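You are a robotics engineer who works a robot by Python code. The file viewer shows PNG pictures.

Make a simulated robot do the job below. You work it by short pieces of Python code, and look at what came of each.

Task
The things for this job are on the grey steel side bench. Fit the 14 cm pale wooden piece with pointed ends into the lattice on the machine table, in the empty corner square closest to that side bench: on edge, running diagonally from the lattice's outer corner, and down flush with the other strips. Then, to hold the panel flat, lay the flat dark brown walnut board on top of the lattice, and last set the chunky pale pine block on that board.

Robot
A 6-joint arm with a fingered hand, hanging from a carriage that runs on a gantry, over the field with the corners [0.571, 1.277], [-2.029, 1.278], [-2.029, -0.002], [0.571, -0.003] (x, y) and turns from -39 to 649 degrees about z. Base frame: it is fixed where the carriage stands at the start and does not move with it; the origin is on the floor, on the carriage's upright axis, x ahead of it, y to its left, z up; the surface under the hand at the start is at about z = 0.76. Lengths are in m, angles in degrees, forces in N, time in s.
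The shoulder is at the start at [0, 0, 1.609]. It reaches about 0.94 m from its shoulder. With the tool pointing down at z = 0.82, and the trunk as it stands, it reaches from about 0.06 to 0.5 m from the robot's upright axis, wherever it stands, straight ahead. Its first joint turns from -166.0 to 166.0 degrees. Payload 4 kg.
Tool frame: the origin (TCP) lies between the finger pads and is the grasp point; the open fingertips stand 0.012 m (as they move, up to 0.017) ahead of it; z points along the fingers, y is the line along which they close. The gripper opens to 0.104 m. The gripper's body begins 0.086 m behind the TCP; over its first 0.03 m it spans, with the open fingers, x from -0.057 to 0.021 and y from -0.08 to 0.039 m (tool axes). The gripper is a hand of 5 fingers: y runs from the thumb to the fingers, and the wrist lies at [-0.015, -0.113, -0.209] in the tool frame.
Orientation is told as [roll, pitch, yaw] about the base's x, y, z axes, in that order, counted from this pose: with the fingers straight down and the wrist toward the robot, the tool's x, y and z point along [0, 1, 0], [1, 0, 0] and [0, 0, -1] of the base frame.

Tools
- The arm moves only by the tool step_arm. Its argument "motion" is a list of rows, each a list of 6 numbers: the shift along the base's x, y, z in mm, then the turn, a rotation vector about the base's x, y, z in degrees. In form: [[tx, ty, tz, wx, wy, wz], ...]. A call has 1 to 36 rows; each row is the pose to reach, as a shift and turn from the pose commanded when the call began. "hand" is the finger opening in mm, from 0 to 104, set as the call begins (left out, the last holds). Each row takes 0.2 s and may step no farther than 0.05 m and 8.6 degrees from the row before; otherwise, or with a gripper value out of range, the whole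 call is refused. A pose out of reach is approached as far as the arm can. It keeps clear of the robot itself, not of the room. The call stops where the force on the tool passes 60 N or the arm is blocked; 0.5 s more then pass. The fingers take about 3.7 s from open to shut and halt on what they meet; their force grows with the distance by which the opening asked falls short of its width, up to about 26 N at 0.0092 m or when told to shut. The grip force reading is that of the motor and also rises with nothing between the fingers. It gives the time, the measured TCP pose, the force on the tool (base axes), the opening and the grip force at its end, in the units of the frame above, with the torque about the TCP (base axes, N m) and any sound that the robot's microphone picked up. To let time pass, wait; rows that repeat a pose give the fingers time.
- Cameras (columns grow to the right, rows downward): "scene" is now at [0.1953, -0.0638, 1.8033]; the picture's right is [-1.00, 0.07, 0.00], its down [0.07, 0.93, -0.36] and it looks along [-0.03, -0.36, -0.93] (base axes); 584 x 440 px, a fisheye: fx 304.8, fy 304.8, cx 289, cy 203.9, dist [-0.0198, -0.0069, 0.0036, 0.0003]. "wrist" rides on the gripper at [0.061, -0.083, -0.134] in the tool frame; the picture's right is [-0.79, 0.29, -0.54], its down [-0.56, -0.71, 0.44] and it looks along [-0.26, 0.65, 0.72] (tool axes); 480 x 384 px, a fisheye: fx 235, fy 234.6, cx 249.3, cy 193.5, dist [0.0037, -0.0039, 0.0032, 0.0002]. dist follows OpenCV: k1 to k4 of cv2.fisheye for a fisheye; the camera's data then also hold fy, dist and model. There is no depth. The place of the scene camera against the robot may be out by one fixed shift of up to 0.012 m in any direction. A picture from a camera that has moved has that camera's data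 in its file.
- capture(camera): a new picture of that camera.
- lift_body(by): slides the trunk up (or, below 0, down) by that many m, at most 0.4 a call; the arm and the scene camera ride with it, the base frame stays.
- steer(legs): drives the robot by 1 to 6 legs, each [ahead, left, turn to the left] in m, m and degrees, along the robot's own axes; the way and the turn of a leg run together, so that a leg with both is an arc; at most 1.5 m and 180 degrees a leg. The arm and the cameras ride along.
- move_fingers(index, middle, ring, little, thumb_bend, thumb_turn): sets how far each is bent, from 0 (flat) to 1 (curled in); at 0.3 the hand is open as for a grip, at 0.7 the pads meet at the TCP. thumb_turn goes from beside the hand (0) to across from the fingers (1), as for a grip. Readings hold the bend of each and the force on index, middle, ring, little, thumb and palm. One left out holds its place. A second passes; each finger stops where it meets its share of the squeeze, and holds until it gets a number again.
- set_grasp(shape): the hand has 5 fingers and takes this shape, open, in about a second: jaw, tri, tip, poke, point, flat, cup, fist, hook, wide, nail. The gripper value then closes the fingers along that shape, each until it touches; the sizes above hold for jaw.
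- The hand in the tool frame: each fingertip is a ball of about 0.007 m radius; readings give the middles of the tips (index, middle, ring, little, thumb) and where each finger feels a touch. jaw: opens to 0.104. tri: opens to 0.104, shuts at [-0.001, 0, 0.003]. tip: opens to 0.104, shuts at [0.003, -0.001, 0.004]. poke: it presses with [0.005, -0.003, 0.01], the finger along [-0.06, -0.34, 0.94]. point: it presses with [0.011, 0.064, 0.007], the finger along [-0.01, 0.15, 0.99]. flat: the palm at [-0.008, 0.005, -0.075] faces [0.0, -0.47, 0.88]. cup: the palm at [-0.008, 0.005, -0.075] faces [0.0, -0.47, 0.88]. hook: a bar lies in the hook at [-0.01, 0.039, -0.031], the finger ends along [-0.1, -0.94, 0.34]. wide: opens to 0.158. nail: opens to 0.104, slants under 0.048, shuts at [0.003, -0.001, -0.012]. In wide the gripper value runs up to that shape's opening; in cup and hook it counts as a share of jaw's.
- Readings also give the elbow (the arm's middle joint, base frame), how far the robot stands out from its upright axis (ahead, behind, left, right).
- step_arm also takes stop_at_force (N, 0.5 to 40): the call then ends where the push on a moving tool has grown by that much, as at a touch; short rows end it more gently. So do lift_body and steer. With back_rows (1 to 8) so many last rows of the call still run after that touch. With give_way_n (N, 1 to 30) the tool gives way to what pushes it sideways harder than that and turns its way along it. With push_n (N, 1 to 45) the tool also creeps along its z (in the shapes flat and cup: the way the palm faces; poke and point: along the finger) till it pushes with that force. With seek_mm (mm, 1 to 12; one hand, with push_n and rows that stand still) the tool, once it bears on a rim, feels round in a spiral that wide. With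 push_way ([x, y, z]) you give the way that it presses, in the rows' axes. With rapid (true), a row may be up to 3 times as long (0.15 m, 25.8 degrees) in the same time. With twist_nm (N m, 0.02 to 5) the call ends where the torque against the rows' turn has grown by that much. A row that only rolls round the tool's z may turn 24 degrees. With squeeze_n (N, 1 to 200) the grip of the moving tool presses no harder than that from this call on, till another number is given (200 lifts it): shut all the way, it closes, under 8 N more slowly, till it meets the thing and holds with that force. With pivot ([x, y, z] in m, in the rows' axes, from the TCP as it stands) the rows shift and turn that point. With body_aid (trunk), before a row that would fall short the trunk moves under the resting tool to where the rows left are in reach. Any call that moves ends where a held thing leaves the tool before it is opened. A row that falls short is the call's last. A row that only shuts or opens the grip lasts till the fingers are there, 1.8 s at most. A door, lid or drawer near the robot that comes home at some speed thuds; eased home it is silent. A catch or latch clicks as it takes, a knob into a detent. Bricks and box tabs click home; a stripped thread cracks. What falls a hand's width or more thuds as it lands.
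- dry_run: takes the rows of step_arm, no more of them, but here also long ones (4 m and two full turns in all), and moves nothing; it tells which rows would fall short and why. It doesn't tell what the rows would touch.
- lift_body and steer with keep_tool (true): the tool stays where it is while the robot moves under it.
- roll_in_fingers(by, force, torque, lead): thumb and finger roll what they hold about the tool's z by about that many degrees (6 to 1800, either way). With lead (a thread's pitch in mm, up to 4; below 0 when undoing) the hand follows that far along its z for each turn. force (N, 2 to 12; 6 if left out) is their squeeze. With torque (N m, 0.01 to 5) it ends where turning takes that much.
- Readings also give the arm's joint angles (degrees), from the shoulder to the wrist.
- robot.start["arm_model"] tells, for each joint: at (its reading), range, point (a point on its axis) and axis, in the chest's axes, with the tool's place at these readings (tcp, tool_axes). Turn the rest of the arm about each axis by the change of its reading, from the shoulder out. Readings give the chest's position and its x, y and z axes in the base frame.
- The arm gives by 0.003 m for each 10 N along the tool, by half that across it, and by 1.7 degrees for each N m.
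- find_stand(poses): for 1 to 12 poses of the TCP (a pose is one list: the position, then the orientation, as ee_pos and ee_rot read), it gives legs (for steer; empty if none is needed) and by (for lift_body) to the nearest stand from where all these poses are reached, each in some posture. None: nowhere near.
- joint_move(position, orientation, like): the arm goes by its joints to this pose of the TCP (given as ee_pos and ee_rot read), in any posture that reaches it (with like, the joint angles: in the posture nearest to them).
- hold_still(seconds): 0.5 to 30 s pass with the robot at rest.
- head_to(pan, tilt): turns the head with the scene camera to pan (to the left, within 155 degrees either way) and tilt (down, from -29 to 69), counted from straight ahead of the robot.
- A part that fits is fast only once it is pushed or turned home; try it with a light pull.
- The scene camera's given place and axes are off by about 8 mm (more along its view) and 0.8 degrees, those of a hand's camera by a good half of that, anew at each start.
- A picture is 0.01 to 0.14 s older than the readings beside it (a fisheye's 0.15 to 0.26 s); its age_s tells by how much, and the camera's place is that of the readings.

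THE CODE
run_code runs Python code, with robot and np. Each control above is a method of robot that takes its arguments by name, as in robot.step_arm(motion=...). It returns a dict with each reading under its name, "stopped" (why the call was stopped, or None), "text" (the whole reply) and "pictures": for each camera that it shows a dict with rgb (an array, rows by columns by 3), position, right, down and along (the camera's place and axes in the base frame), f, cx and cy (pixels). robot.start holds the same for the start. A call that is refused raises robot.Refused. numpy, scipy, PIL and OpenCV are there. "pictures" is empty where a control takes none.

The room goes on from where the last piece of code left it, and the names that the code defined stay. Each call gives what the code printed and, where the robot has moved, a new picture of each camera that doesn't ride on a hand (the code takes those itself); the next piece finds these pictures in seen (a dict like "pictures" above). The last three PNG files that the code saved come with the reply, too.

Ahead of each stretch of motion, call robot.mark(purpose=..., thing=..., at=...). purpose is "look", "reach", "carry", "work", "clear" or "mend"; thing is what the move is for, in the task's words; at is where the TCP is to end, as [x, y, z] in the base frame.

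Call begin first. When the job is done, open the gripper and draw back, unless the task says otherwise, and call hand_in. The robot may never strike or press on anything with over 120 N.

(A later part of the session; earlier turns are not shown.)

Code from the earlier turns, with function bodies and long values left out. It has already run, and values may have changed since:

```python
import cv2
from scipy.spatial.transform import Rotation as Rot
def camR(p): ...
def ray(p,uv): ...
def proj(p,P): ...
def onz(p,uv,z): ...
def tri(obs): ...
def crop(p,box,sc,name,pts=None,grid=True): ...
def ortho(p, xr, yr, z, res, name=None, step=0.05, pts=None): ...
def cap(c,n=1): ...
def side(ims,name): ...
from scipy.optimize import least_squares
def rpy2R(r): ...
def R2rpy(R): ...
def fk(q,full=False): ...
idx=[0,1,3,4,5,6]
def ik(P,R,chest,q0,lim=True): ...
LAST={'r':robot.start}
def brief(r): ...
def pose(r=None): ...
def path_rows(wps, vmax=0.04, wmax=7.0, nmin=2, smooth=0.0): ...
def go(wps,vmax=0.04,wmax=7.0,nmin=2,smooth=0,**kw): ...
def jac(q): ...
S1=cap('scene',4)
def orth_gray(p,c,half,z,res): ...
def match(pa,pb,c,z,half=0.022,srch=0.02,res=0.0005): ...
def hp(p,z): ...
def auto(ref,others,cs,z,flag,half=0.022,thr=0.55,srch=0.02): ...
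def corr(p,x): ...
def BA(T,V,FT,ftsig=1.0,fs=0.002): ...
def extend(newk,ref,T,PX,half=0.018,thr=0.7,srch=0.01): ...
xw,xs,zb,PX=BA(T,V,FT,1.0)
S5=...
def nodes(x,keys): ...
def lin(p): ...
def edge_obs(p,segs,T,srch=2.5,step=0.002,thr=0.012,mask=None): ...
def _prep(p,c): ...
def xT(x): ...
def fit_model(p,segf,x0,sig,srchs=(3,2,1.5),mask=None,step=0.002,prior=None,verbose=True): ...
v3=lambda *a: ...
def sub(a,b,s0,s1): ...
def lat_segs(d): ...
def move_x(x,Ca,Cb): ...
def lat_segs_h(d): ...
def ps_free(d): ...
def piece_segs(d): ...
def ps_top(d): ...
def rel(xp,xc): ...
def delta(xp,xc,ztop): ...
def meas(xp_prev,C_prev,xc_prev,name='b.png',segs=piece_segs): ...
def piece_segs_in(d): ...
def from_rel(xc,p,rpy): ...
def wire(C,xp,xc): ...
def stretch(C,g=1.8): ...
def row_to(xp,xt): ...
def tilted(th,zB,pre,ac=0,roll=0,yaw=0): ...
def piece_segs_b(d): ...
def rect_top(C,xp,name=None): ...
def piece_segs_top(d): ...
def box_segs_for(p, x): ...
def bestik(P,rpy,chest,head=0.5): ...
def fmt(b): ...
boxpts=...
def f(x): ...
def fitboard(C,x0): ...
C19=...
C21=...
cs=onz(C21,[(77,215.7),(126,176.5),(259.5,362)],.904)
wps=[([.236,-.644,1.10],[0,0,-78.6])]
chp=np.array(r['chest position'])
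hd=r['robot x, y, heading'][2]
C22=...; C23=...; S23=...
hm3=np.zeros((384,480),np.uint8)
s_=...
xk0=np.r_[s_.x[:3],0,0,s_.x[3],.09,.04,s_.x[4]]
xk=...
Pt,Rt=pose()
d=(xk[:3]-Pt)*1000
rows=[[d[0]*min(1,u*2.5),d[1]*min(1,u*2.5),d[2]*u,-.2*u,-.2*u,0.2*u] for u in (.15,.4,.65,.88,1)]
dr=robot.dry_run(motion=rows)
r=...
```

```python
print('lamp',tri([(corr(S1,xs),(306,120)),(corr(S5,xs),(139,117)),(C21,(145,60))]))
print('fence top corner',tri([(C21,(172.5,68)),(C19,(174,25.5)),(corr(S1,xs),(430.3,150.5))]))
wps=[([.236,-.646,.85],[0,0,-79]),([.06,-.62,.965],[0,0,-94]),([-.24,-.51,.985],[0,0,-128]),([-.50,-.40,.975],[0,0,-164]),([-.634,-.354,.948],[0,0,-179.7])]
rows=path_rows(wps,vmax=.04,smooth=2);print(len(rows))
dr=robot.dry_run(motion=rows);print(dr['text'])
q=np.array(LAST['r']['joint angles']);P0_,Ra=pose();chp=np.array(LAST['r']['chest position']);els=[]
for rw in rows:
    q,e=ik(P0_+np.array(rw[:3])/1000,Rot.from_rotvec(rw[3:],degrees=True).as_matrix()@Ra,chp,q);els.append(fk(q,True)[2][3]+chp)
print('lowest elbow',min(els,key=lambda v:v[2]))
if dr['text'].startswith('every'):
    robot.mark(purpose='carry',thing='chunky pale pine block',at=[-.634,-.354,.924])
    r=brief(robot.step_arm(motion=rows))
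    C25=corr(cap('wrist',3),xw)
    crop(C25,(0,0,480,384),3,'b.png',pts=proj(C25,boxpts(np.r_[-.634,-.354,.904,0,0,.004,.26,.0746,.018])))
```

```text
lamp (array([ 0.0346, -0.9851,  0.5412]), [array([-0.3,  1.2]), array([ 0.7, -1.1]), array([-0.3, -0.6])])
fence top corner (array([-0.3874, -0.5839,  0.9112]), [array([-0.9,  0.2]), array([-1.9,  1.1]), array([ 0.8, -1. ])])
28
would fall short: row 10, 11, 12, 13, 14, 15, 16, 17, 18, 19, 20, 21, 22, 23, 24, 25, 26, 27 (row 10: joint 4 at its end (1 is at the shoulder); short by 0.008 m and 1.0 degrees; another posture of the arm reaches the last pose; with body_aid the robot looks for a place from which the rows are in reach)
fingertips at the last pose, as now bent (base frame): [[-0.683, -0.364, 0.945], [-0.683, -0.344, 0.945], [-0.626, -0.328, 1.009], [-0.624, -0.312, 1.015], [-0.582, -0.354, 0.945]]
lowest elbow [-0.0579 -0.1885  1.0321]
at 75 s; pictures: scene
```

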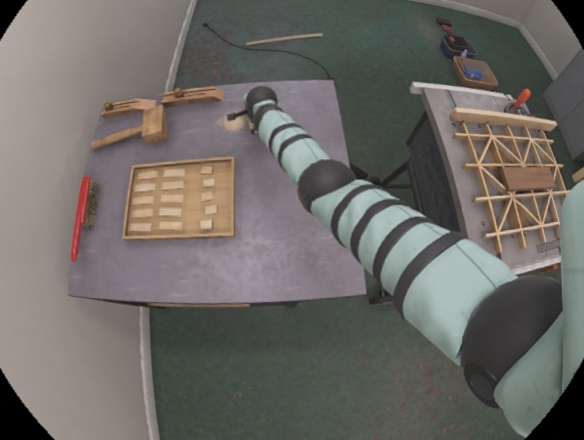

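```python
def pol(az,rad,z,yaw): return ([chp[0]+rad*np.cos(np.radians(az)),chp[1]+rad*np.sin(np.radians(az)),z],[0,0,yaw])
wps=[([.236,-.646,.84],[0,0,-79]),pol(-82,.68,.905,-95),pol(-97,.67,.955,-116),pol(-112,.665,.98,-138),pol(-127,.67,.982,-157),pol(-141,.69,.972,-173),([-.634,-.354,.948],[0,0,-179.7])]
rows=path_rows(wps,vmax=.042,smooth=2);print(len(rows))
q=np.array(LAST['r']['joint angles'])
for i,rw in enumerate(rows):
    q,e=ik(P0_+np.array(rw[:3])/1000,Rot.from_rotvec(rw[3:],degrees=True).as_matrix()@Ra,chp,q)
    if i%2: print((P0_+np.array(rw[:3])/1000).round(3),q[idx].round(0),round(e,3),round(np.linalg.det(jac(q)),4))
dr=robot.dry_run(motion=rows);print(dr['text'])
if dr['text'].startswith('every'):
    robot.mark(purpose='carry',thing='chunky pale pine block',at=[-.634,-.354,.924])
    r=brief(robot.step_arm(motion=rows))
    C25=corr(cap('wrist',3),xw)
    crop(C25,(0,0,480,384),3,'b.png',pts=proj(C25,boxpts(np.r_[-.634,-.354,.904,0,0,.004,.26,.0746,.018])))
```

```text
27
[ 0.227 -0.648  0.824] [ 67.  37.  51.  12. -51.   1.] 0.0 -0.0245
[ 0.172 -0.657  0.865] [ 70.  35.  62.  18. -60.  -4.] 0.0 -0.023
[ 0.096 -0.668  0.896] [ 76.  35.  68.  25. -65.  -9.] 0.0 -0.0204
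[ 0.016 -0.67   0.921] [ 81.  36.  72.  37. -68. -17.] 0.0 -0.0188
[-0.064 -0.666  0.944] [ 86.  38.  73.  50. -70. -26.] 0.0 -0.0189
[-0.144 -0.652  0.961] [ 91.  40.  72.  61. -69. -34.] 0.0 -0.0202
[-0.224 -0.629  0.973] [ 97.  43.  71.  70. -68. -39.] 0.0 -0.0217
[-0.301 -0.599  0.98 ] [103.  44.  70.  74. -67. -40.] 0.0 -0.0229
[-0.375 -0.56   0.981] [110.  45.  68.  75. -66. -39.] 0.0 -0.0238
[-0.446 -0.516  0.98 ] [117.  46.  65.  74. -65. -36.] 0.0 -0.0247
[-0.513 -0.466  0.975] [125.  47.  62.  70. -64. -31.] 0.0 -0.0253
[-0.576 -0.413  0.965] [132.  48.  58.  63. -63. -24.] 0.0 -0.0255
[-0.62  -0.368  0.952] [138.  48.  55.  55. -62. -17.] 0.0 -0.0251
every row is in reach
fingertips at the last pose, as now bent (base frame): [[-0.683, -0.364, 0.945], [-0.683, -0.344, 0.945], [-0.626, -0.328, 1.009], [-0.624, -0.312, 1.015], [-0.582, -0.354, 0.945]]
stopped None | t 81.0 | ee_pos [-0.6326, -0.3539, 0.9504] | ee_rot [-0.1, 0.0, -179.4] | force [-0.8, -0.6, -0.5] | wrist_torque [0.0, 0.04, -0.01] | width 0.0874 | grip_force 11.8 | finger forces [6.7, 5.2, 0.0, 0.1, 11.9, 0.0] | joint angles [139.8, 48.3, 0.0, 53.5, 53.1, -61.2, -16.1] | robot x, y, heading [-0.0241, 0.0037, 0.3] | chest position [-0.0195, -0.0001, 1.3572] | touch [[0.0097, 0.0439, 0.0018], [-0.0098, 0.0448, 0.0044], None, None, [-0.0001, -0.046, -0.0063]] | joints allow a turn about the tool's z of [20.0, -20.0] |
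at 81 s; pictures: scene, b.png
```

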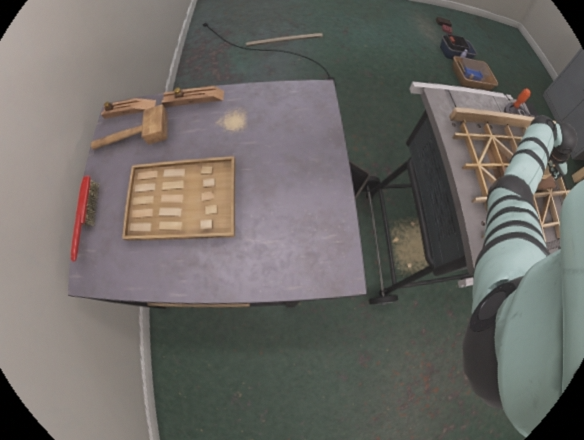

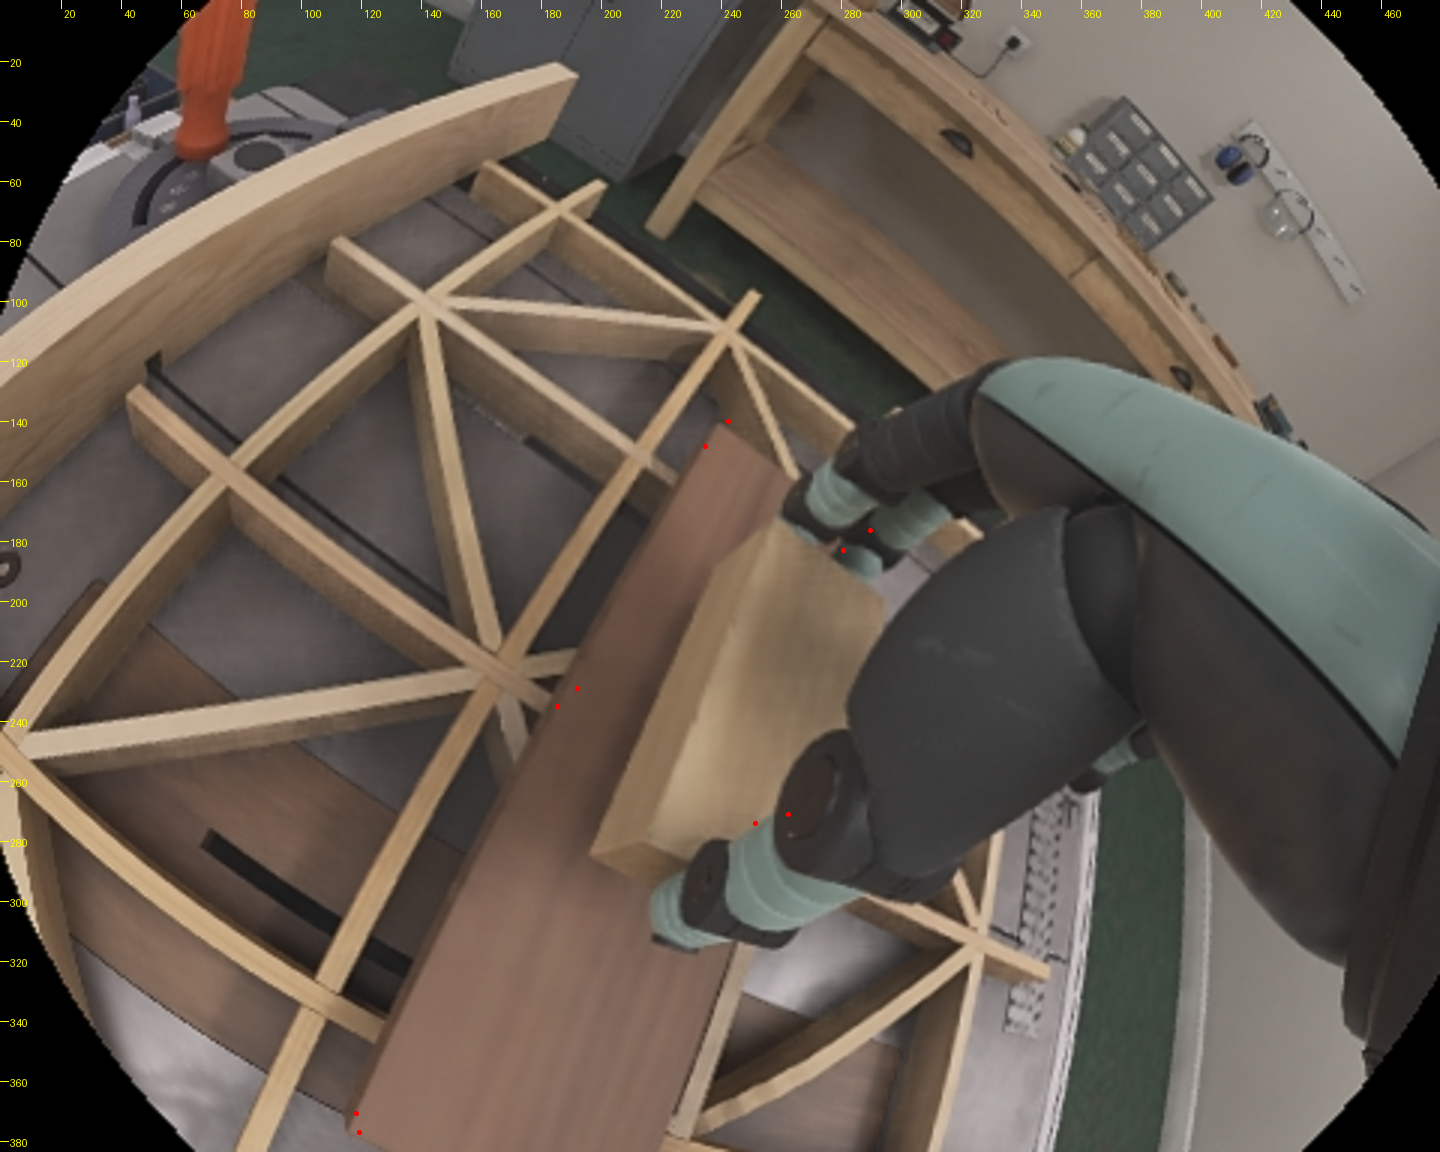

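```python
rows=[[0,-1.5*min(1,z/12),-z,0,0,0] for z in (5,10,15,19,22,24,26,28,30,32)]
r=brief(robot.step_arm(motion=rows,stop_at_force=4))
C26=corr(cap('wrist',3),xw)
crop(C26,(120,100,380,370),4,'b.png')
```

```text
stopped stopped in row 9: the force on the tool changed by as much as was asked; the commanded pose now lies on the row's line, as far along as the tool got | t 83.4 | ee_pos [-0.6334, -0.3557, 0.9241] | ee_rot [-0.1, -0.3, -179.5] | force [-0.1, -0.6, 0.2] | wrist_torque [-0.01, -0.03, 0.02] | width 0.0873 | grip_force 12.1 | finger forces [6.8, 5.4, 0.0, 0.1, 11.9, 0.1] | joint angles [140.0, 46.7, 0.0, 51.6, 48.0, -58.7, -10.4] | robot x, y, heading [-0.0241, 0.0037, 0.3] | chest position [-0.0198, -0.0001, 1.3571] | touch [[0.0098, 0.044, 0.002], [-0.0104, 0.0443, 0.004], None, None, [-0.0002, -0.0457, -0.0059]] | joints allow a turn about the tool's z of [20.0, -70.0] | stopped in row 9 the force on the tool changed by as much as was asked; the commanded pose now lies on the row's line, as far along as the tool got |
at 84 s; pictures: scene, b.png
```

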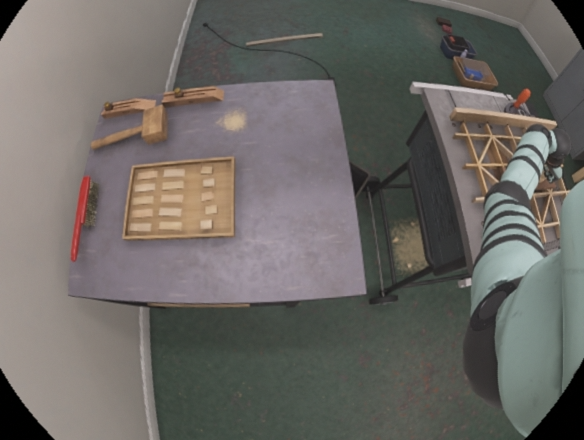

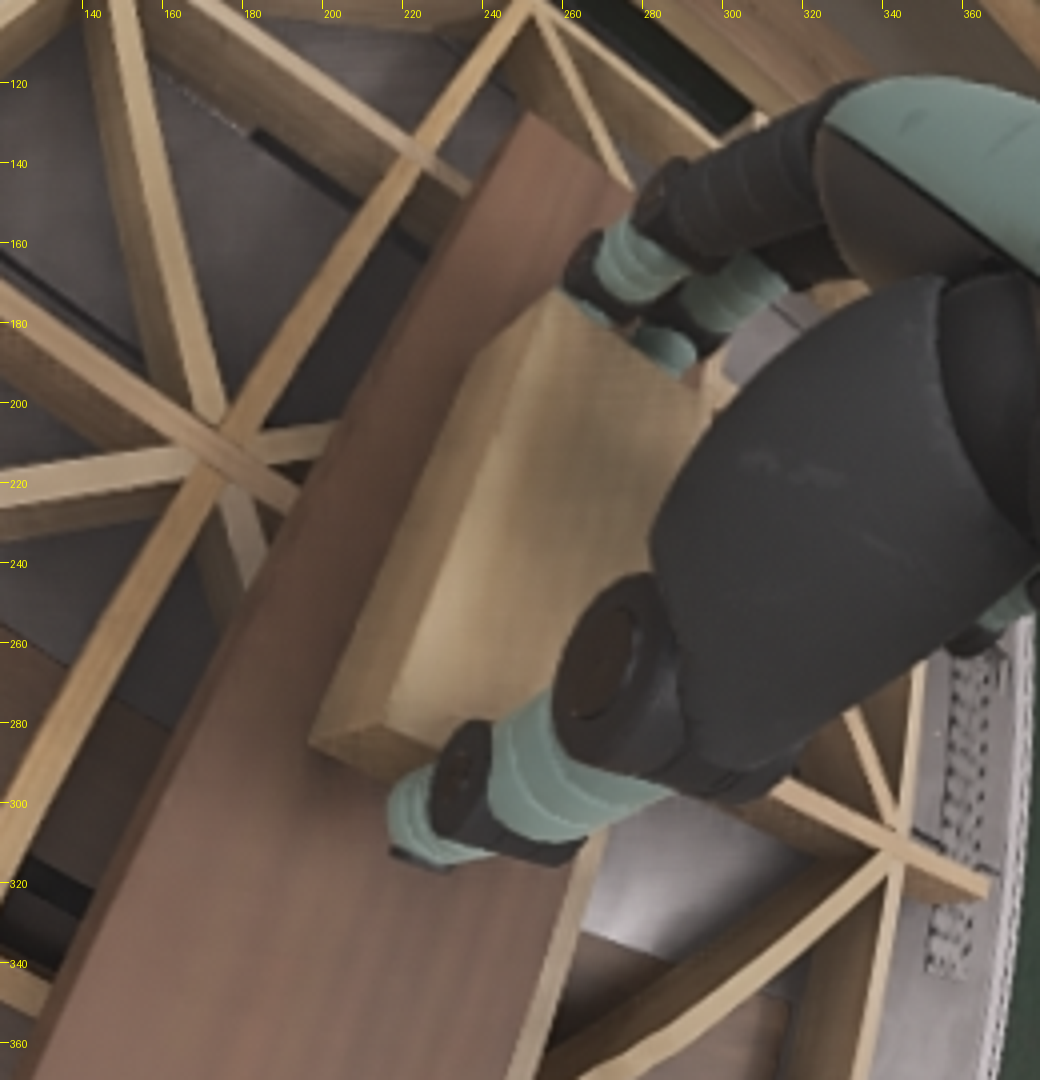

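```python
robot.mark(purpose='clear',thing='chunky pale pine block',at=[-.633,-.356,1.17])
r=brief(robot.step_arm(motion=[[0]*6],hand=104))
if r['width']>.098 and max(r['finger forces'])<.6:
    r=brief(robot.lift_body(by=0.25))
C27=corr(cap('wrist',4),xw);S27=corr(cap('scene',4),xs)
crop(C27,(0,0,480,384),3,'a.png')
side([ortho(p,(-0.95,-0.3),(-0.7,-0.05),0.887,0.001,None,0.1) for p in (C27,S27)],'b.png')
```

```text
stopped None | t 85.6 | ee_pos [-0.6333, -0.3557, 0.924] | ee_rot [-0.1, -0.3, -179.5] | force [0.0, -0.1, 0.0] | wrist_torque [-0.01, 0.02, -0.05] | width 0.095 | grip_force 0.1 | finger forces [0.0, 0.0, 0.1, 0.1, 0.1, 0.0] | joint angles [140.0, 46.7, 0.0, 51.6, 47.9, -58.7, -10.4] | robot x, y, heading [-0.0241, 0.0037, 0.3] | chest position [-0.0197, -0.0001, 1.3572] | mean force [0.12, -0.07, 0.2] | joints allow a turn about the tool's z of [20.0, -70.0] |
at 87 s; pictures: scene, a.png, b.png
```

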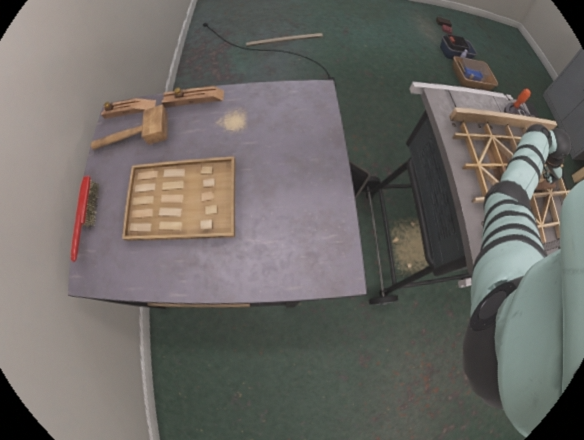

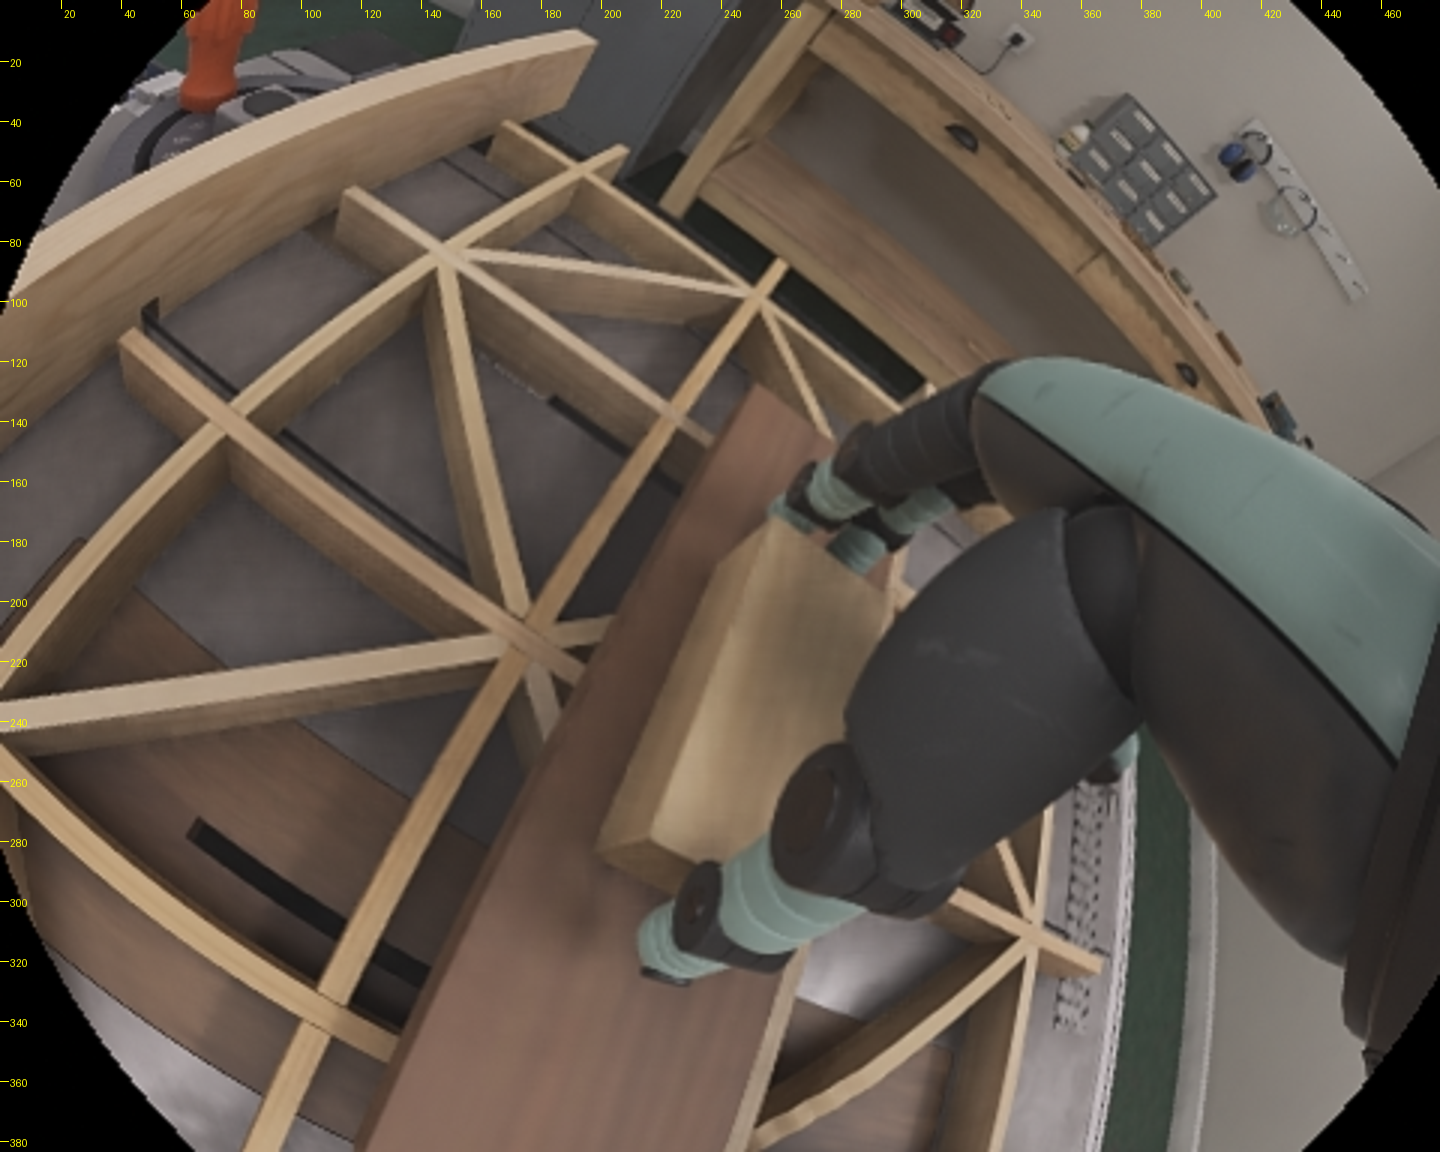

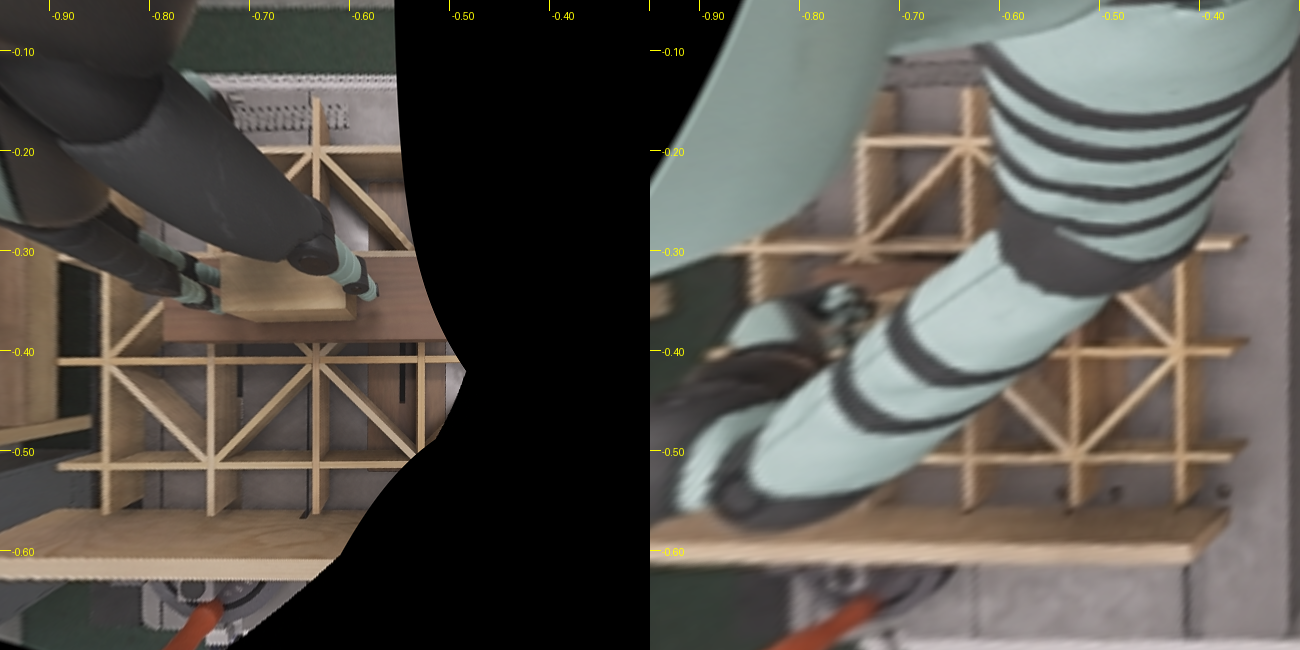

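```python
r=brief(robot.lift_body(by=0.25))
C28=corr(cap('wrist',4),xw);S28=corr(cap('scene',4),xs)
crop(C28,(0,0,480,384),3,'a.png')
side([ortho(p,(-0.95,-0.3),(-0.7,-0.05),0.887,0.0012,None,0.1) for p in (C28,S28,corr(S23,xs))],'b.png')
```

```text
stopped None | t 92.1 | ee_pos [-0.633, -0.3548, 1.1725] | ee_rot [-0.1, -0.3, -179.5] | force [0.6, 0.9, -0.4] | wrist_torque [0.02, 0.02, 0.0] | width 0.095 | grip_force 0.1 | finger forces [0.0, 0.0, 0.0, 0.1, 0.0, 0.0] | joint angles [140.1, 46.6, 0.0, 51.6, 47.7, -58.6, -10.2] | robot x, y, heading [-0.0241, 0.0037, 0.3] | chest position [-0.0218, -0.0004, 1.6069] |
at 93 s; pictures: scene, a.png, b.png
```

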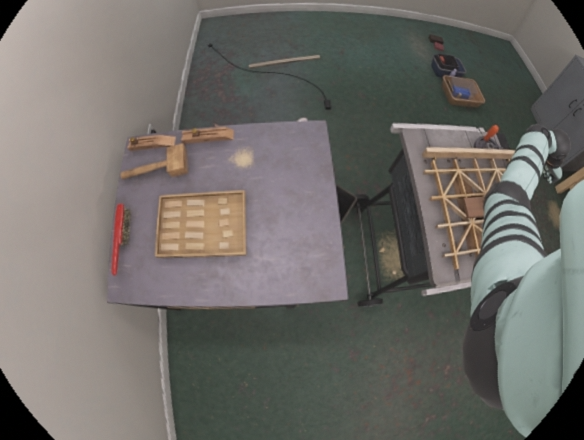

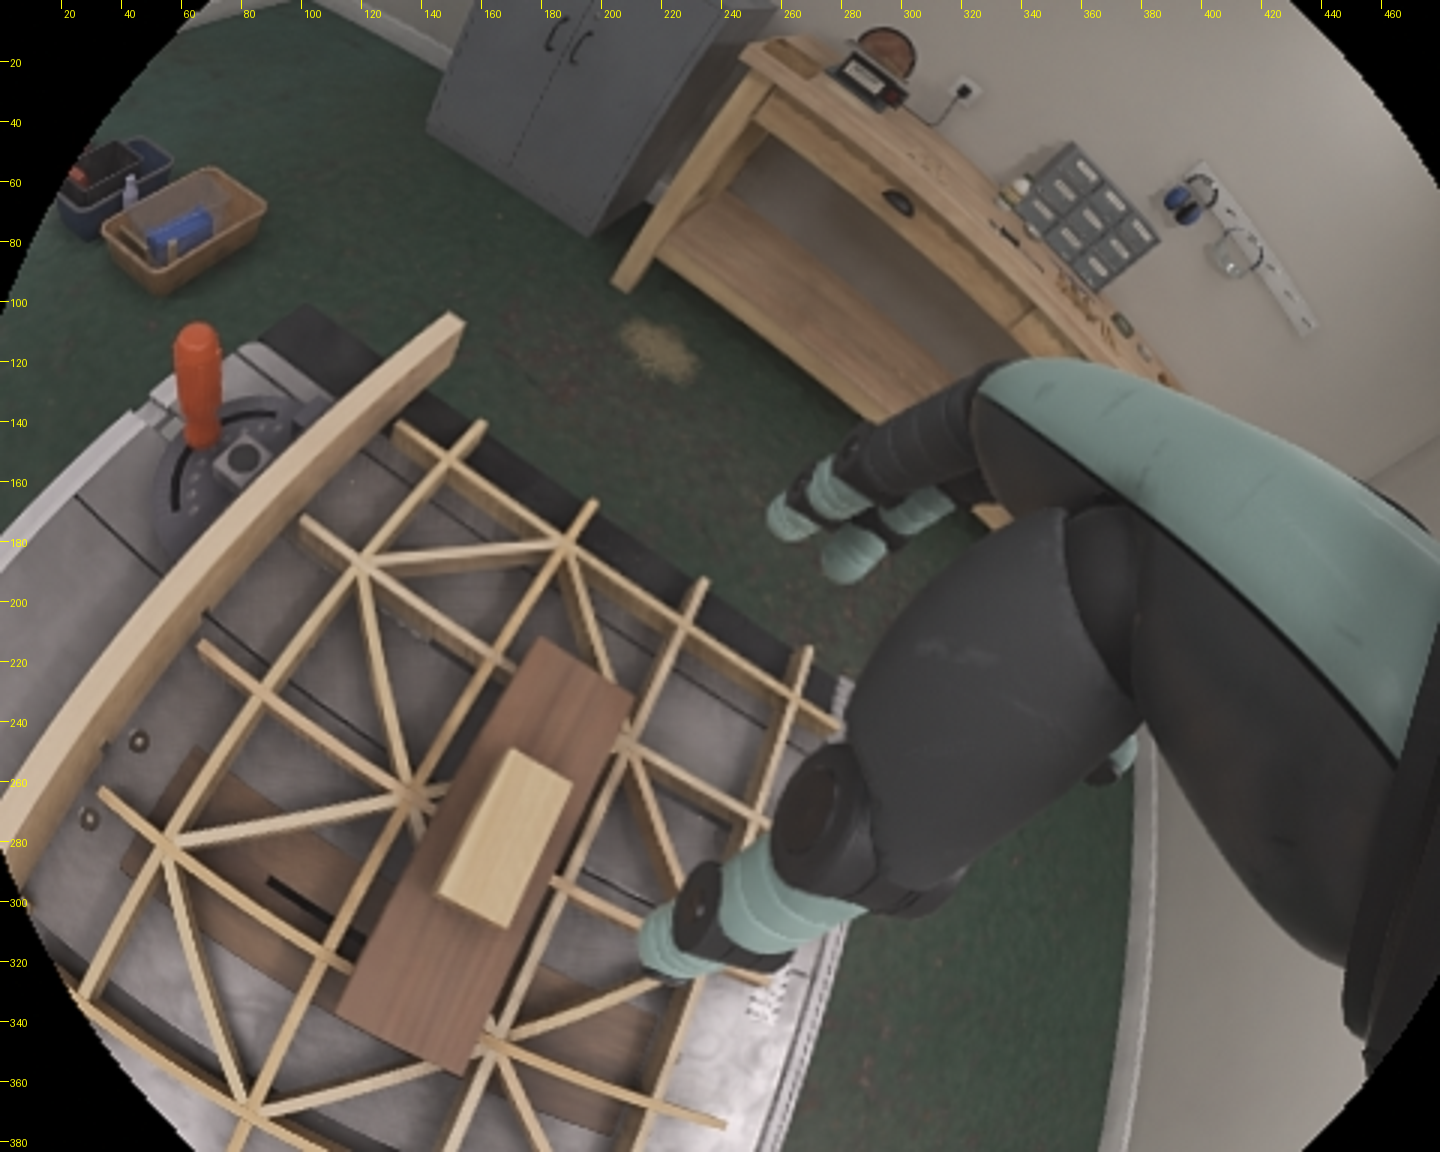

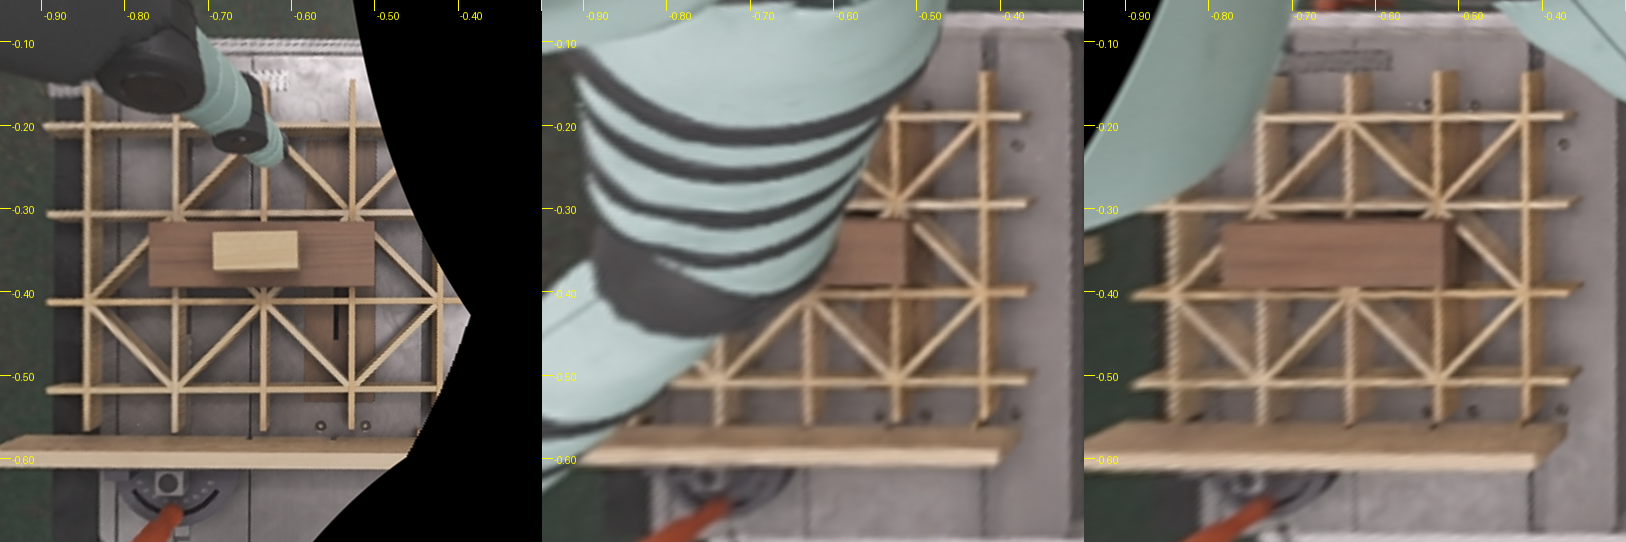

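Request:
hand_in()

```text
Handed in.
```

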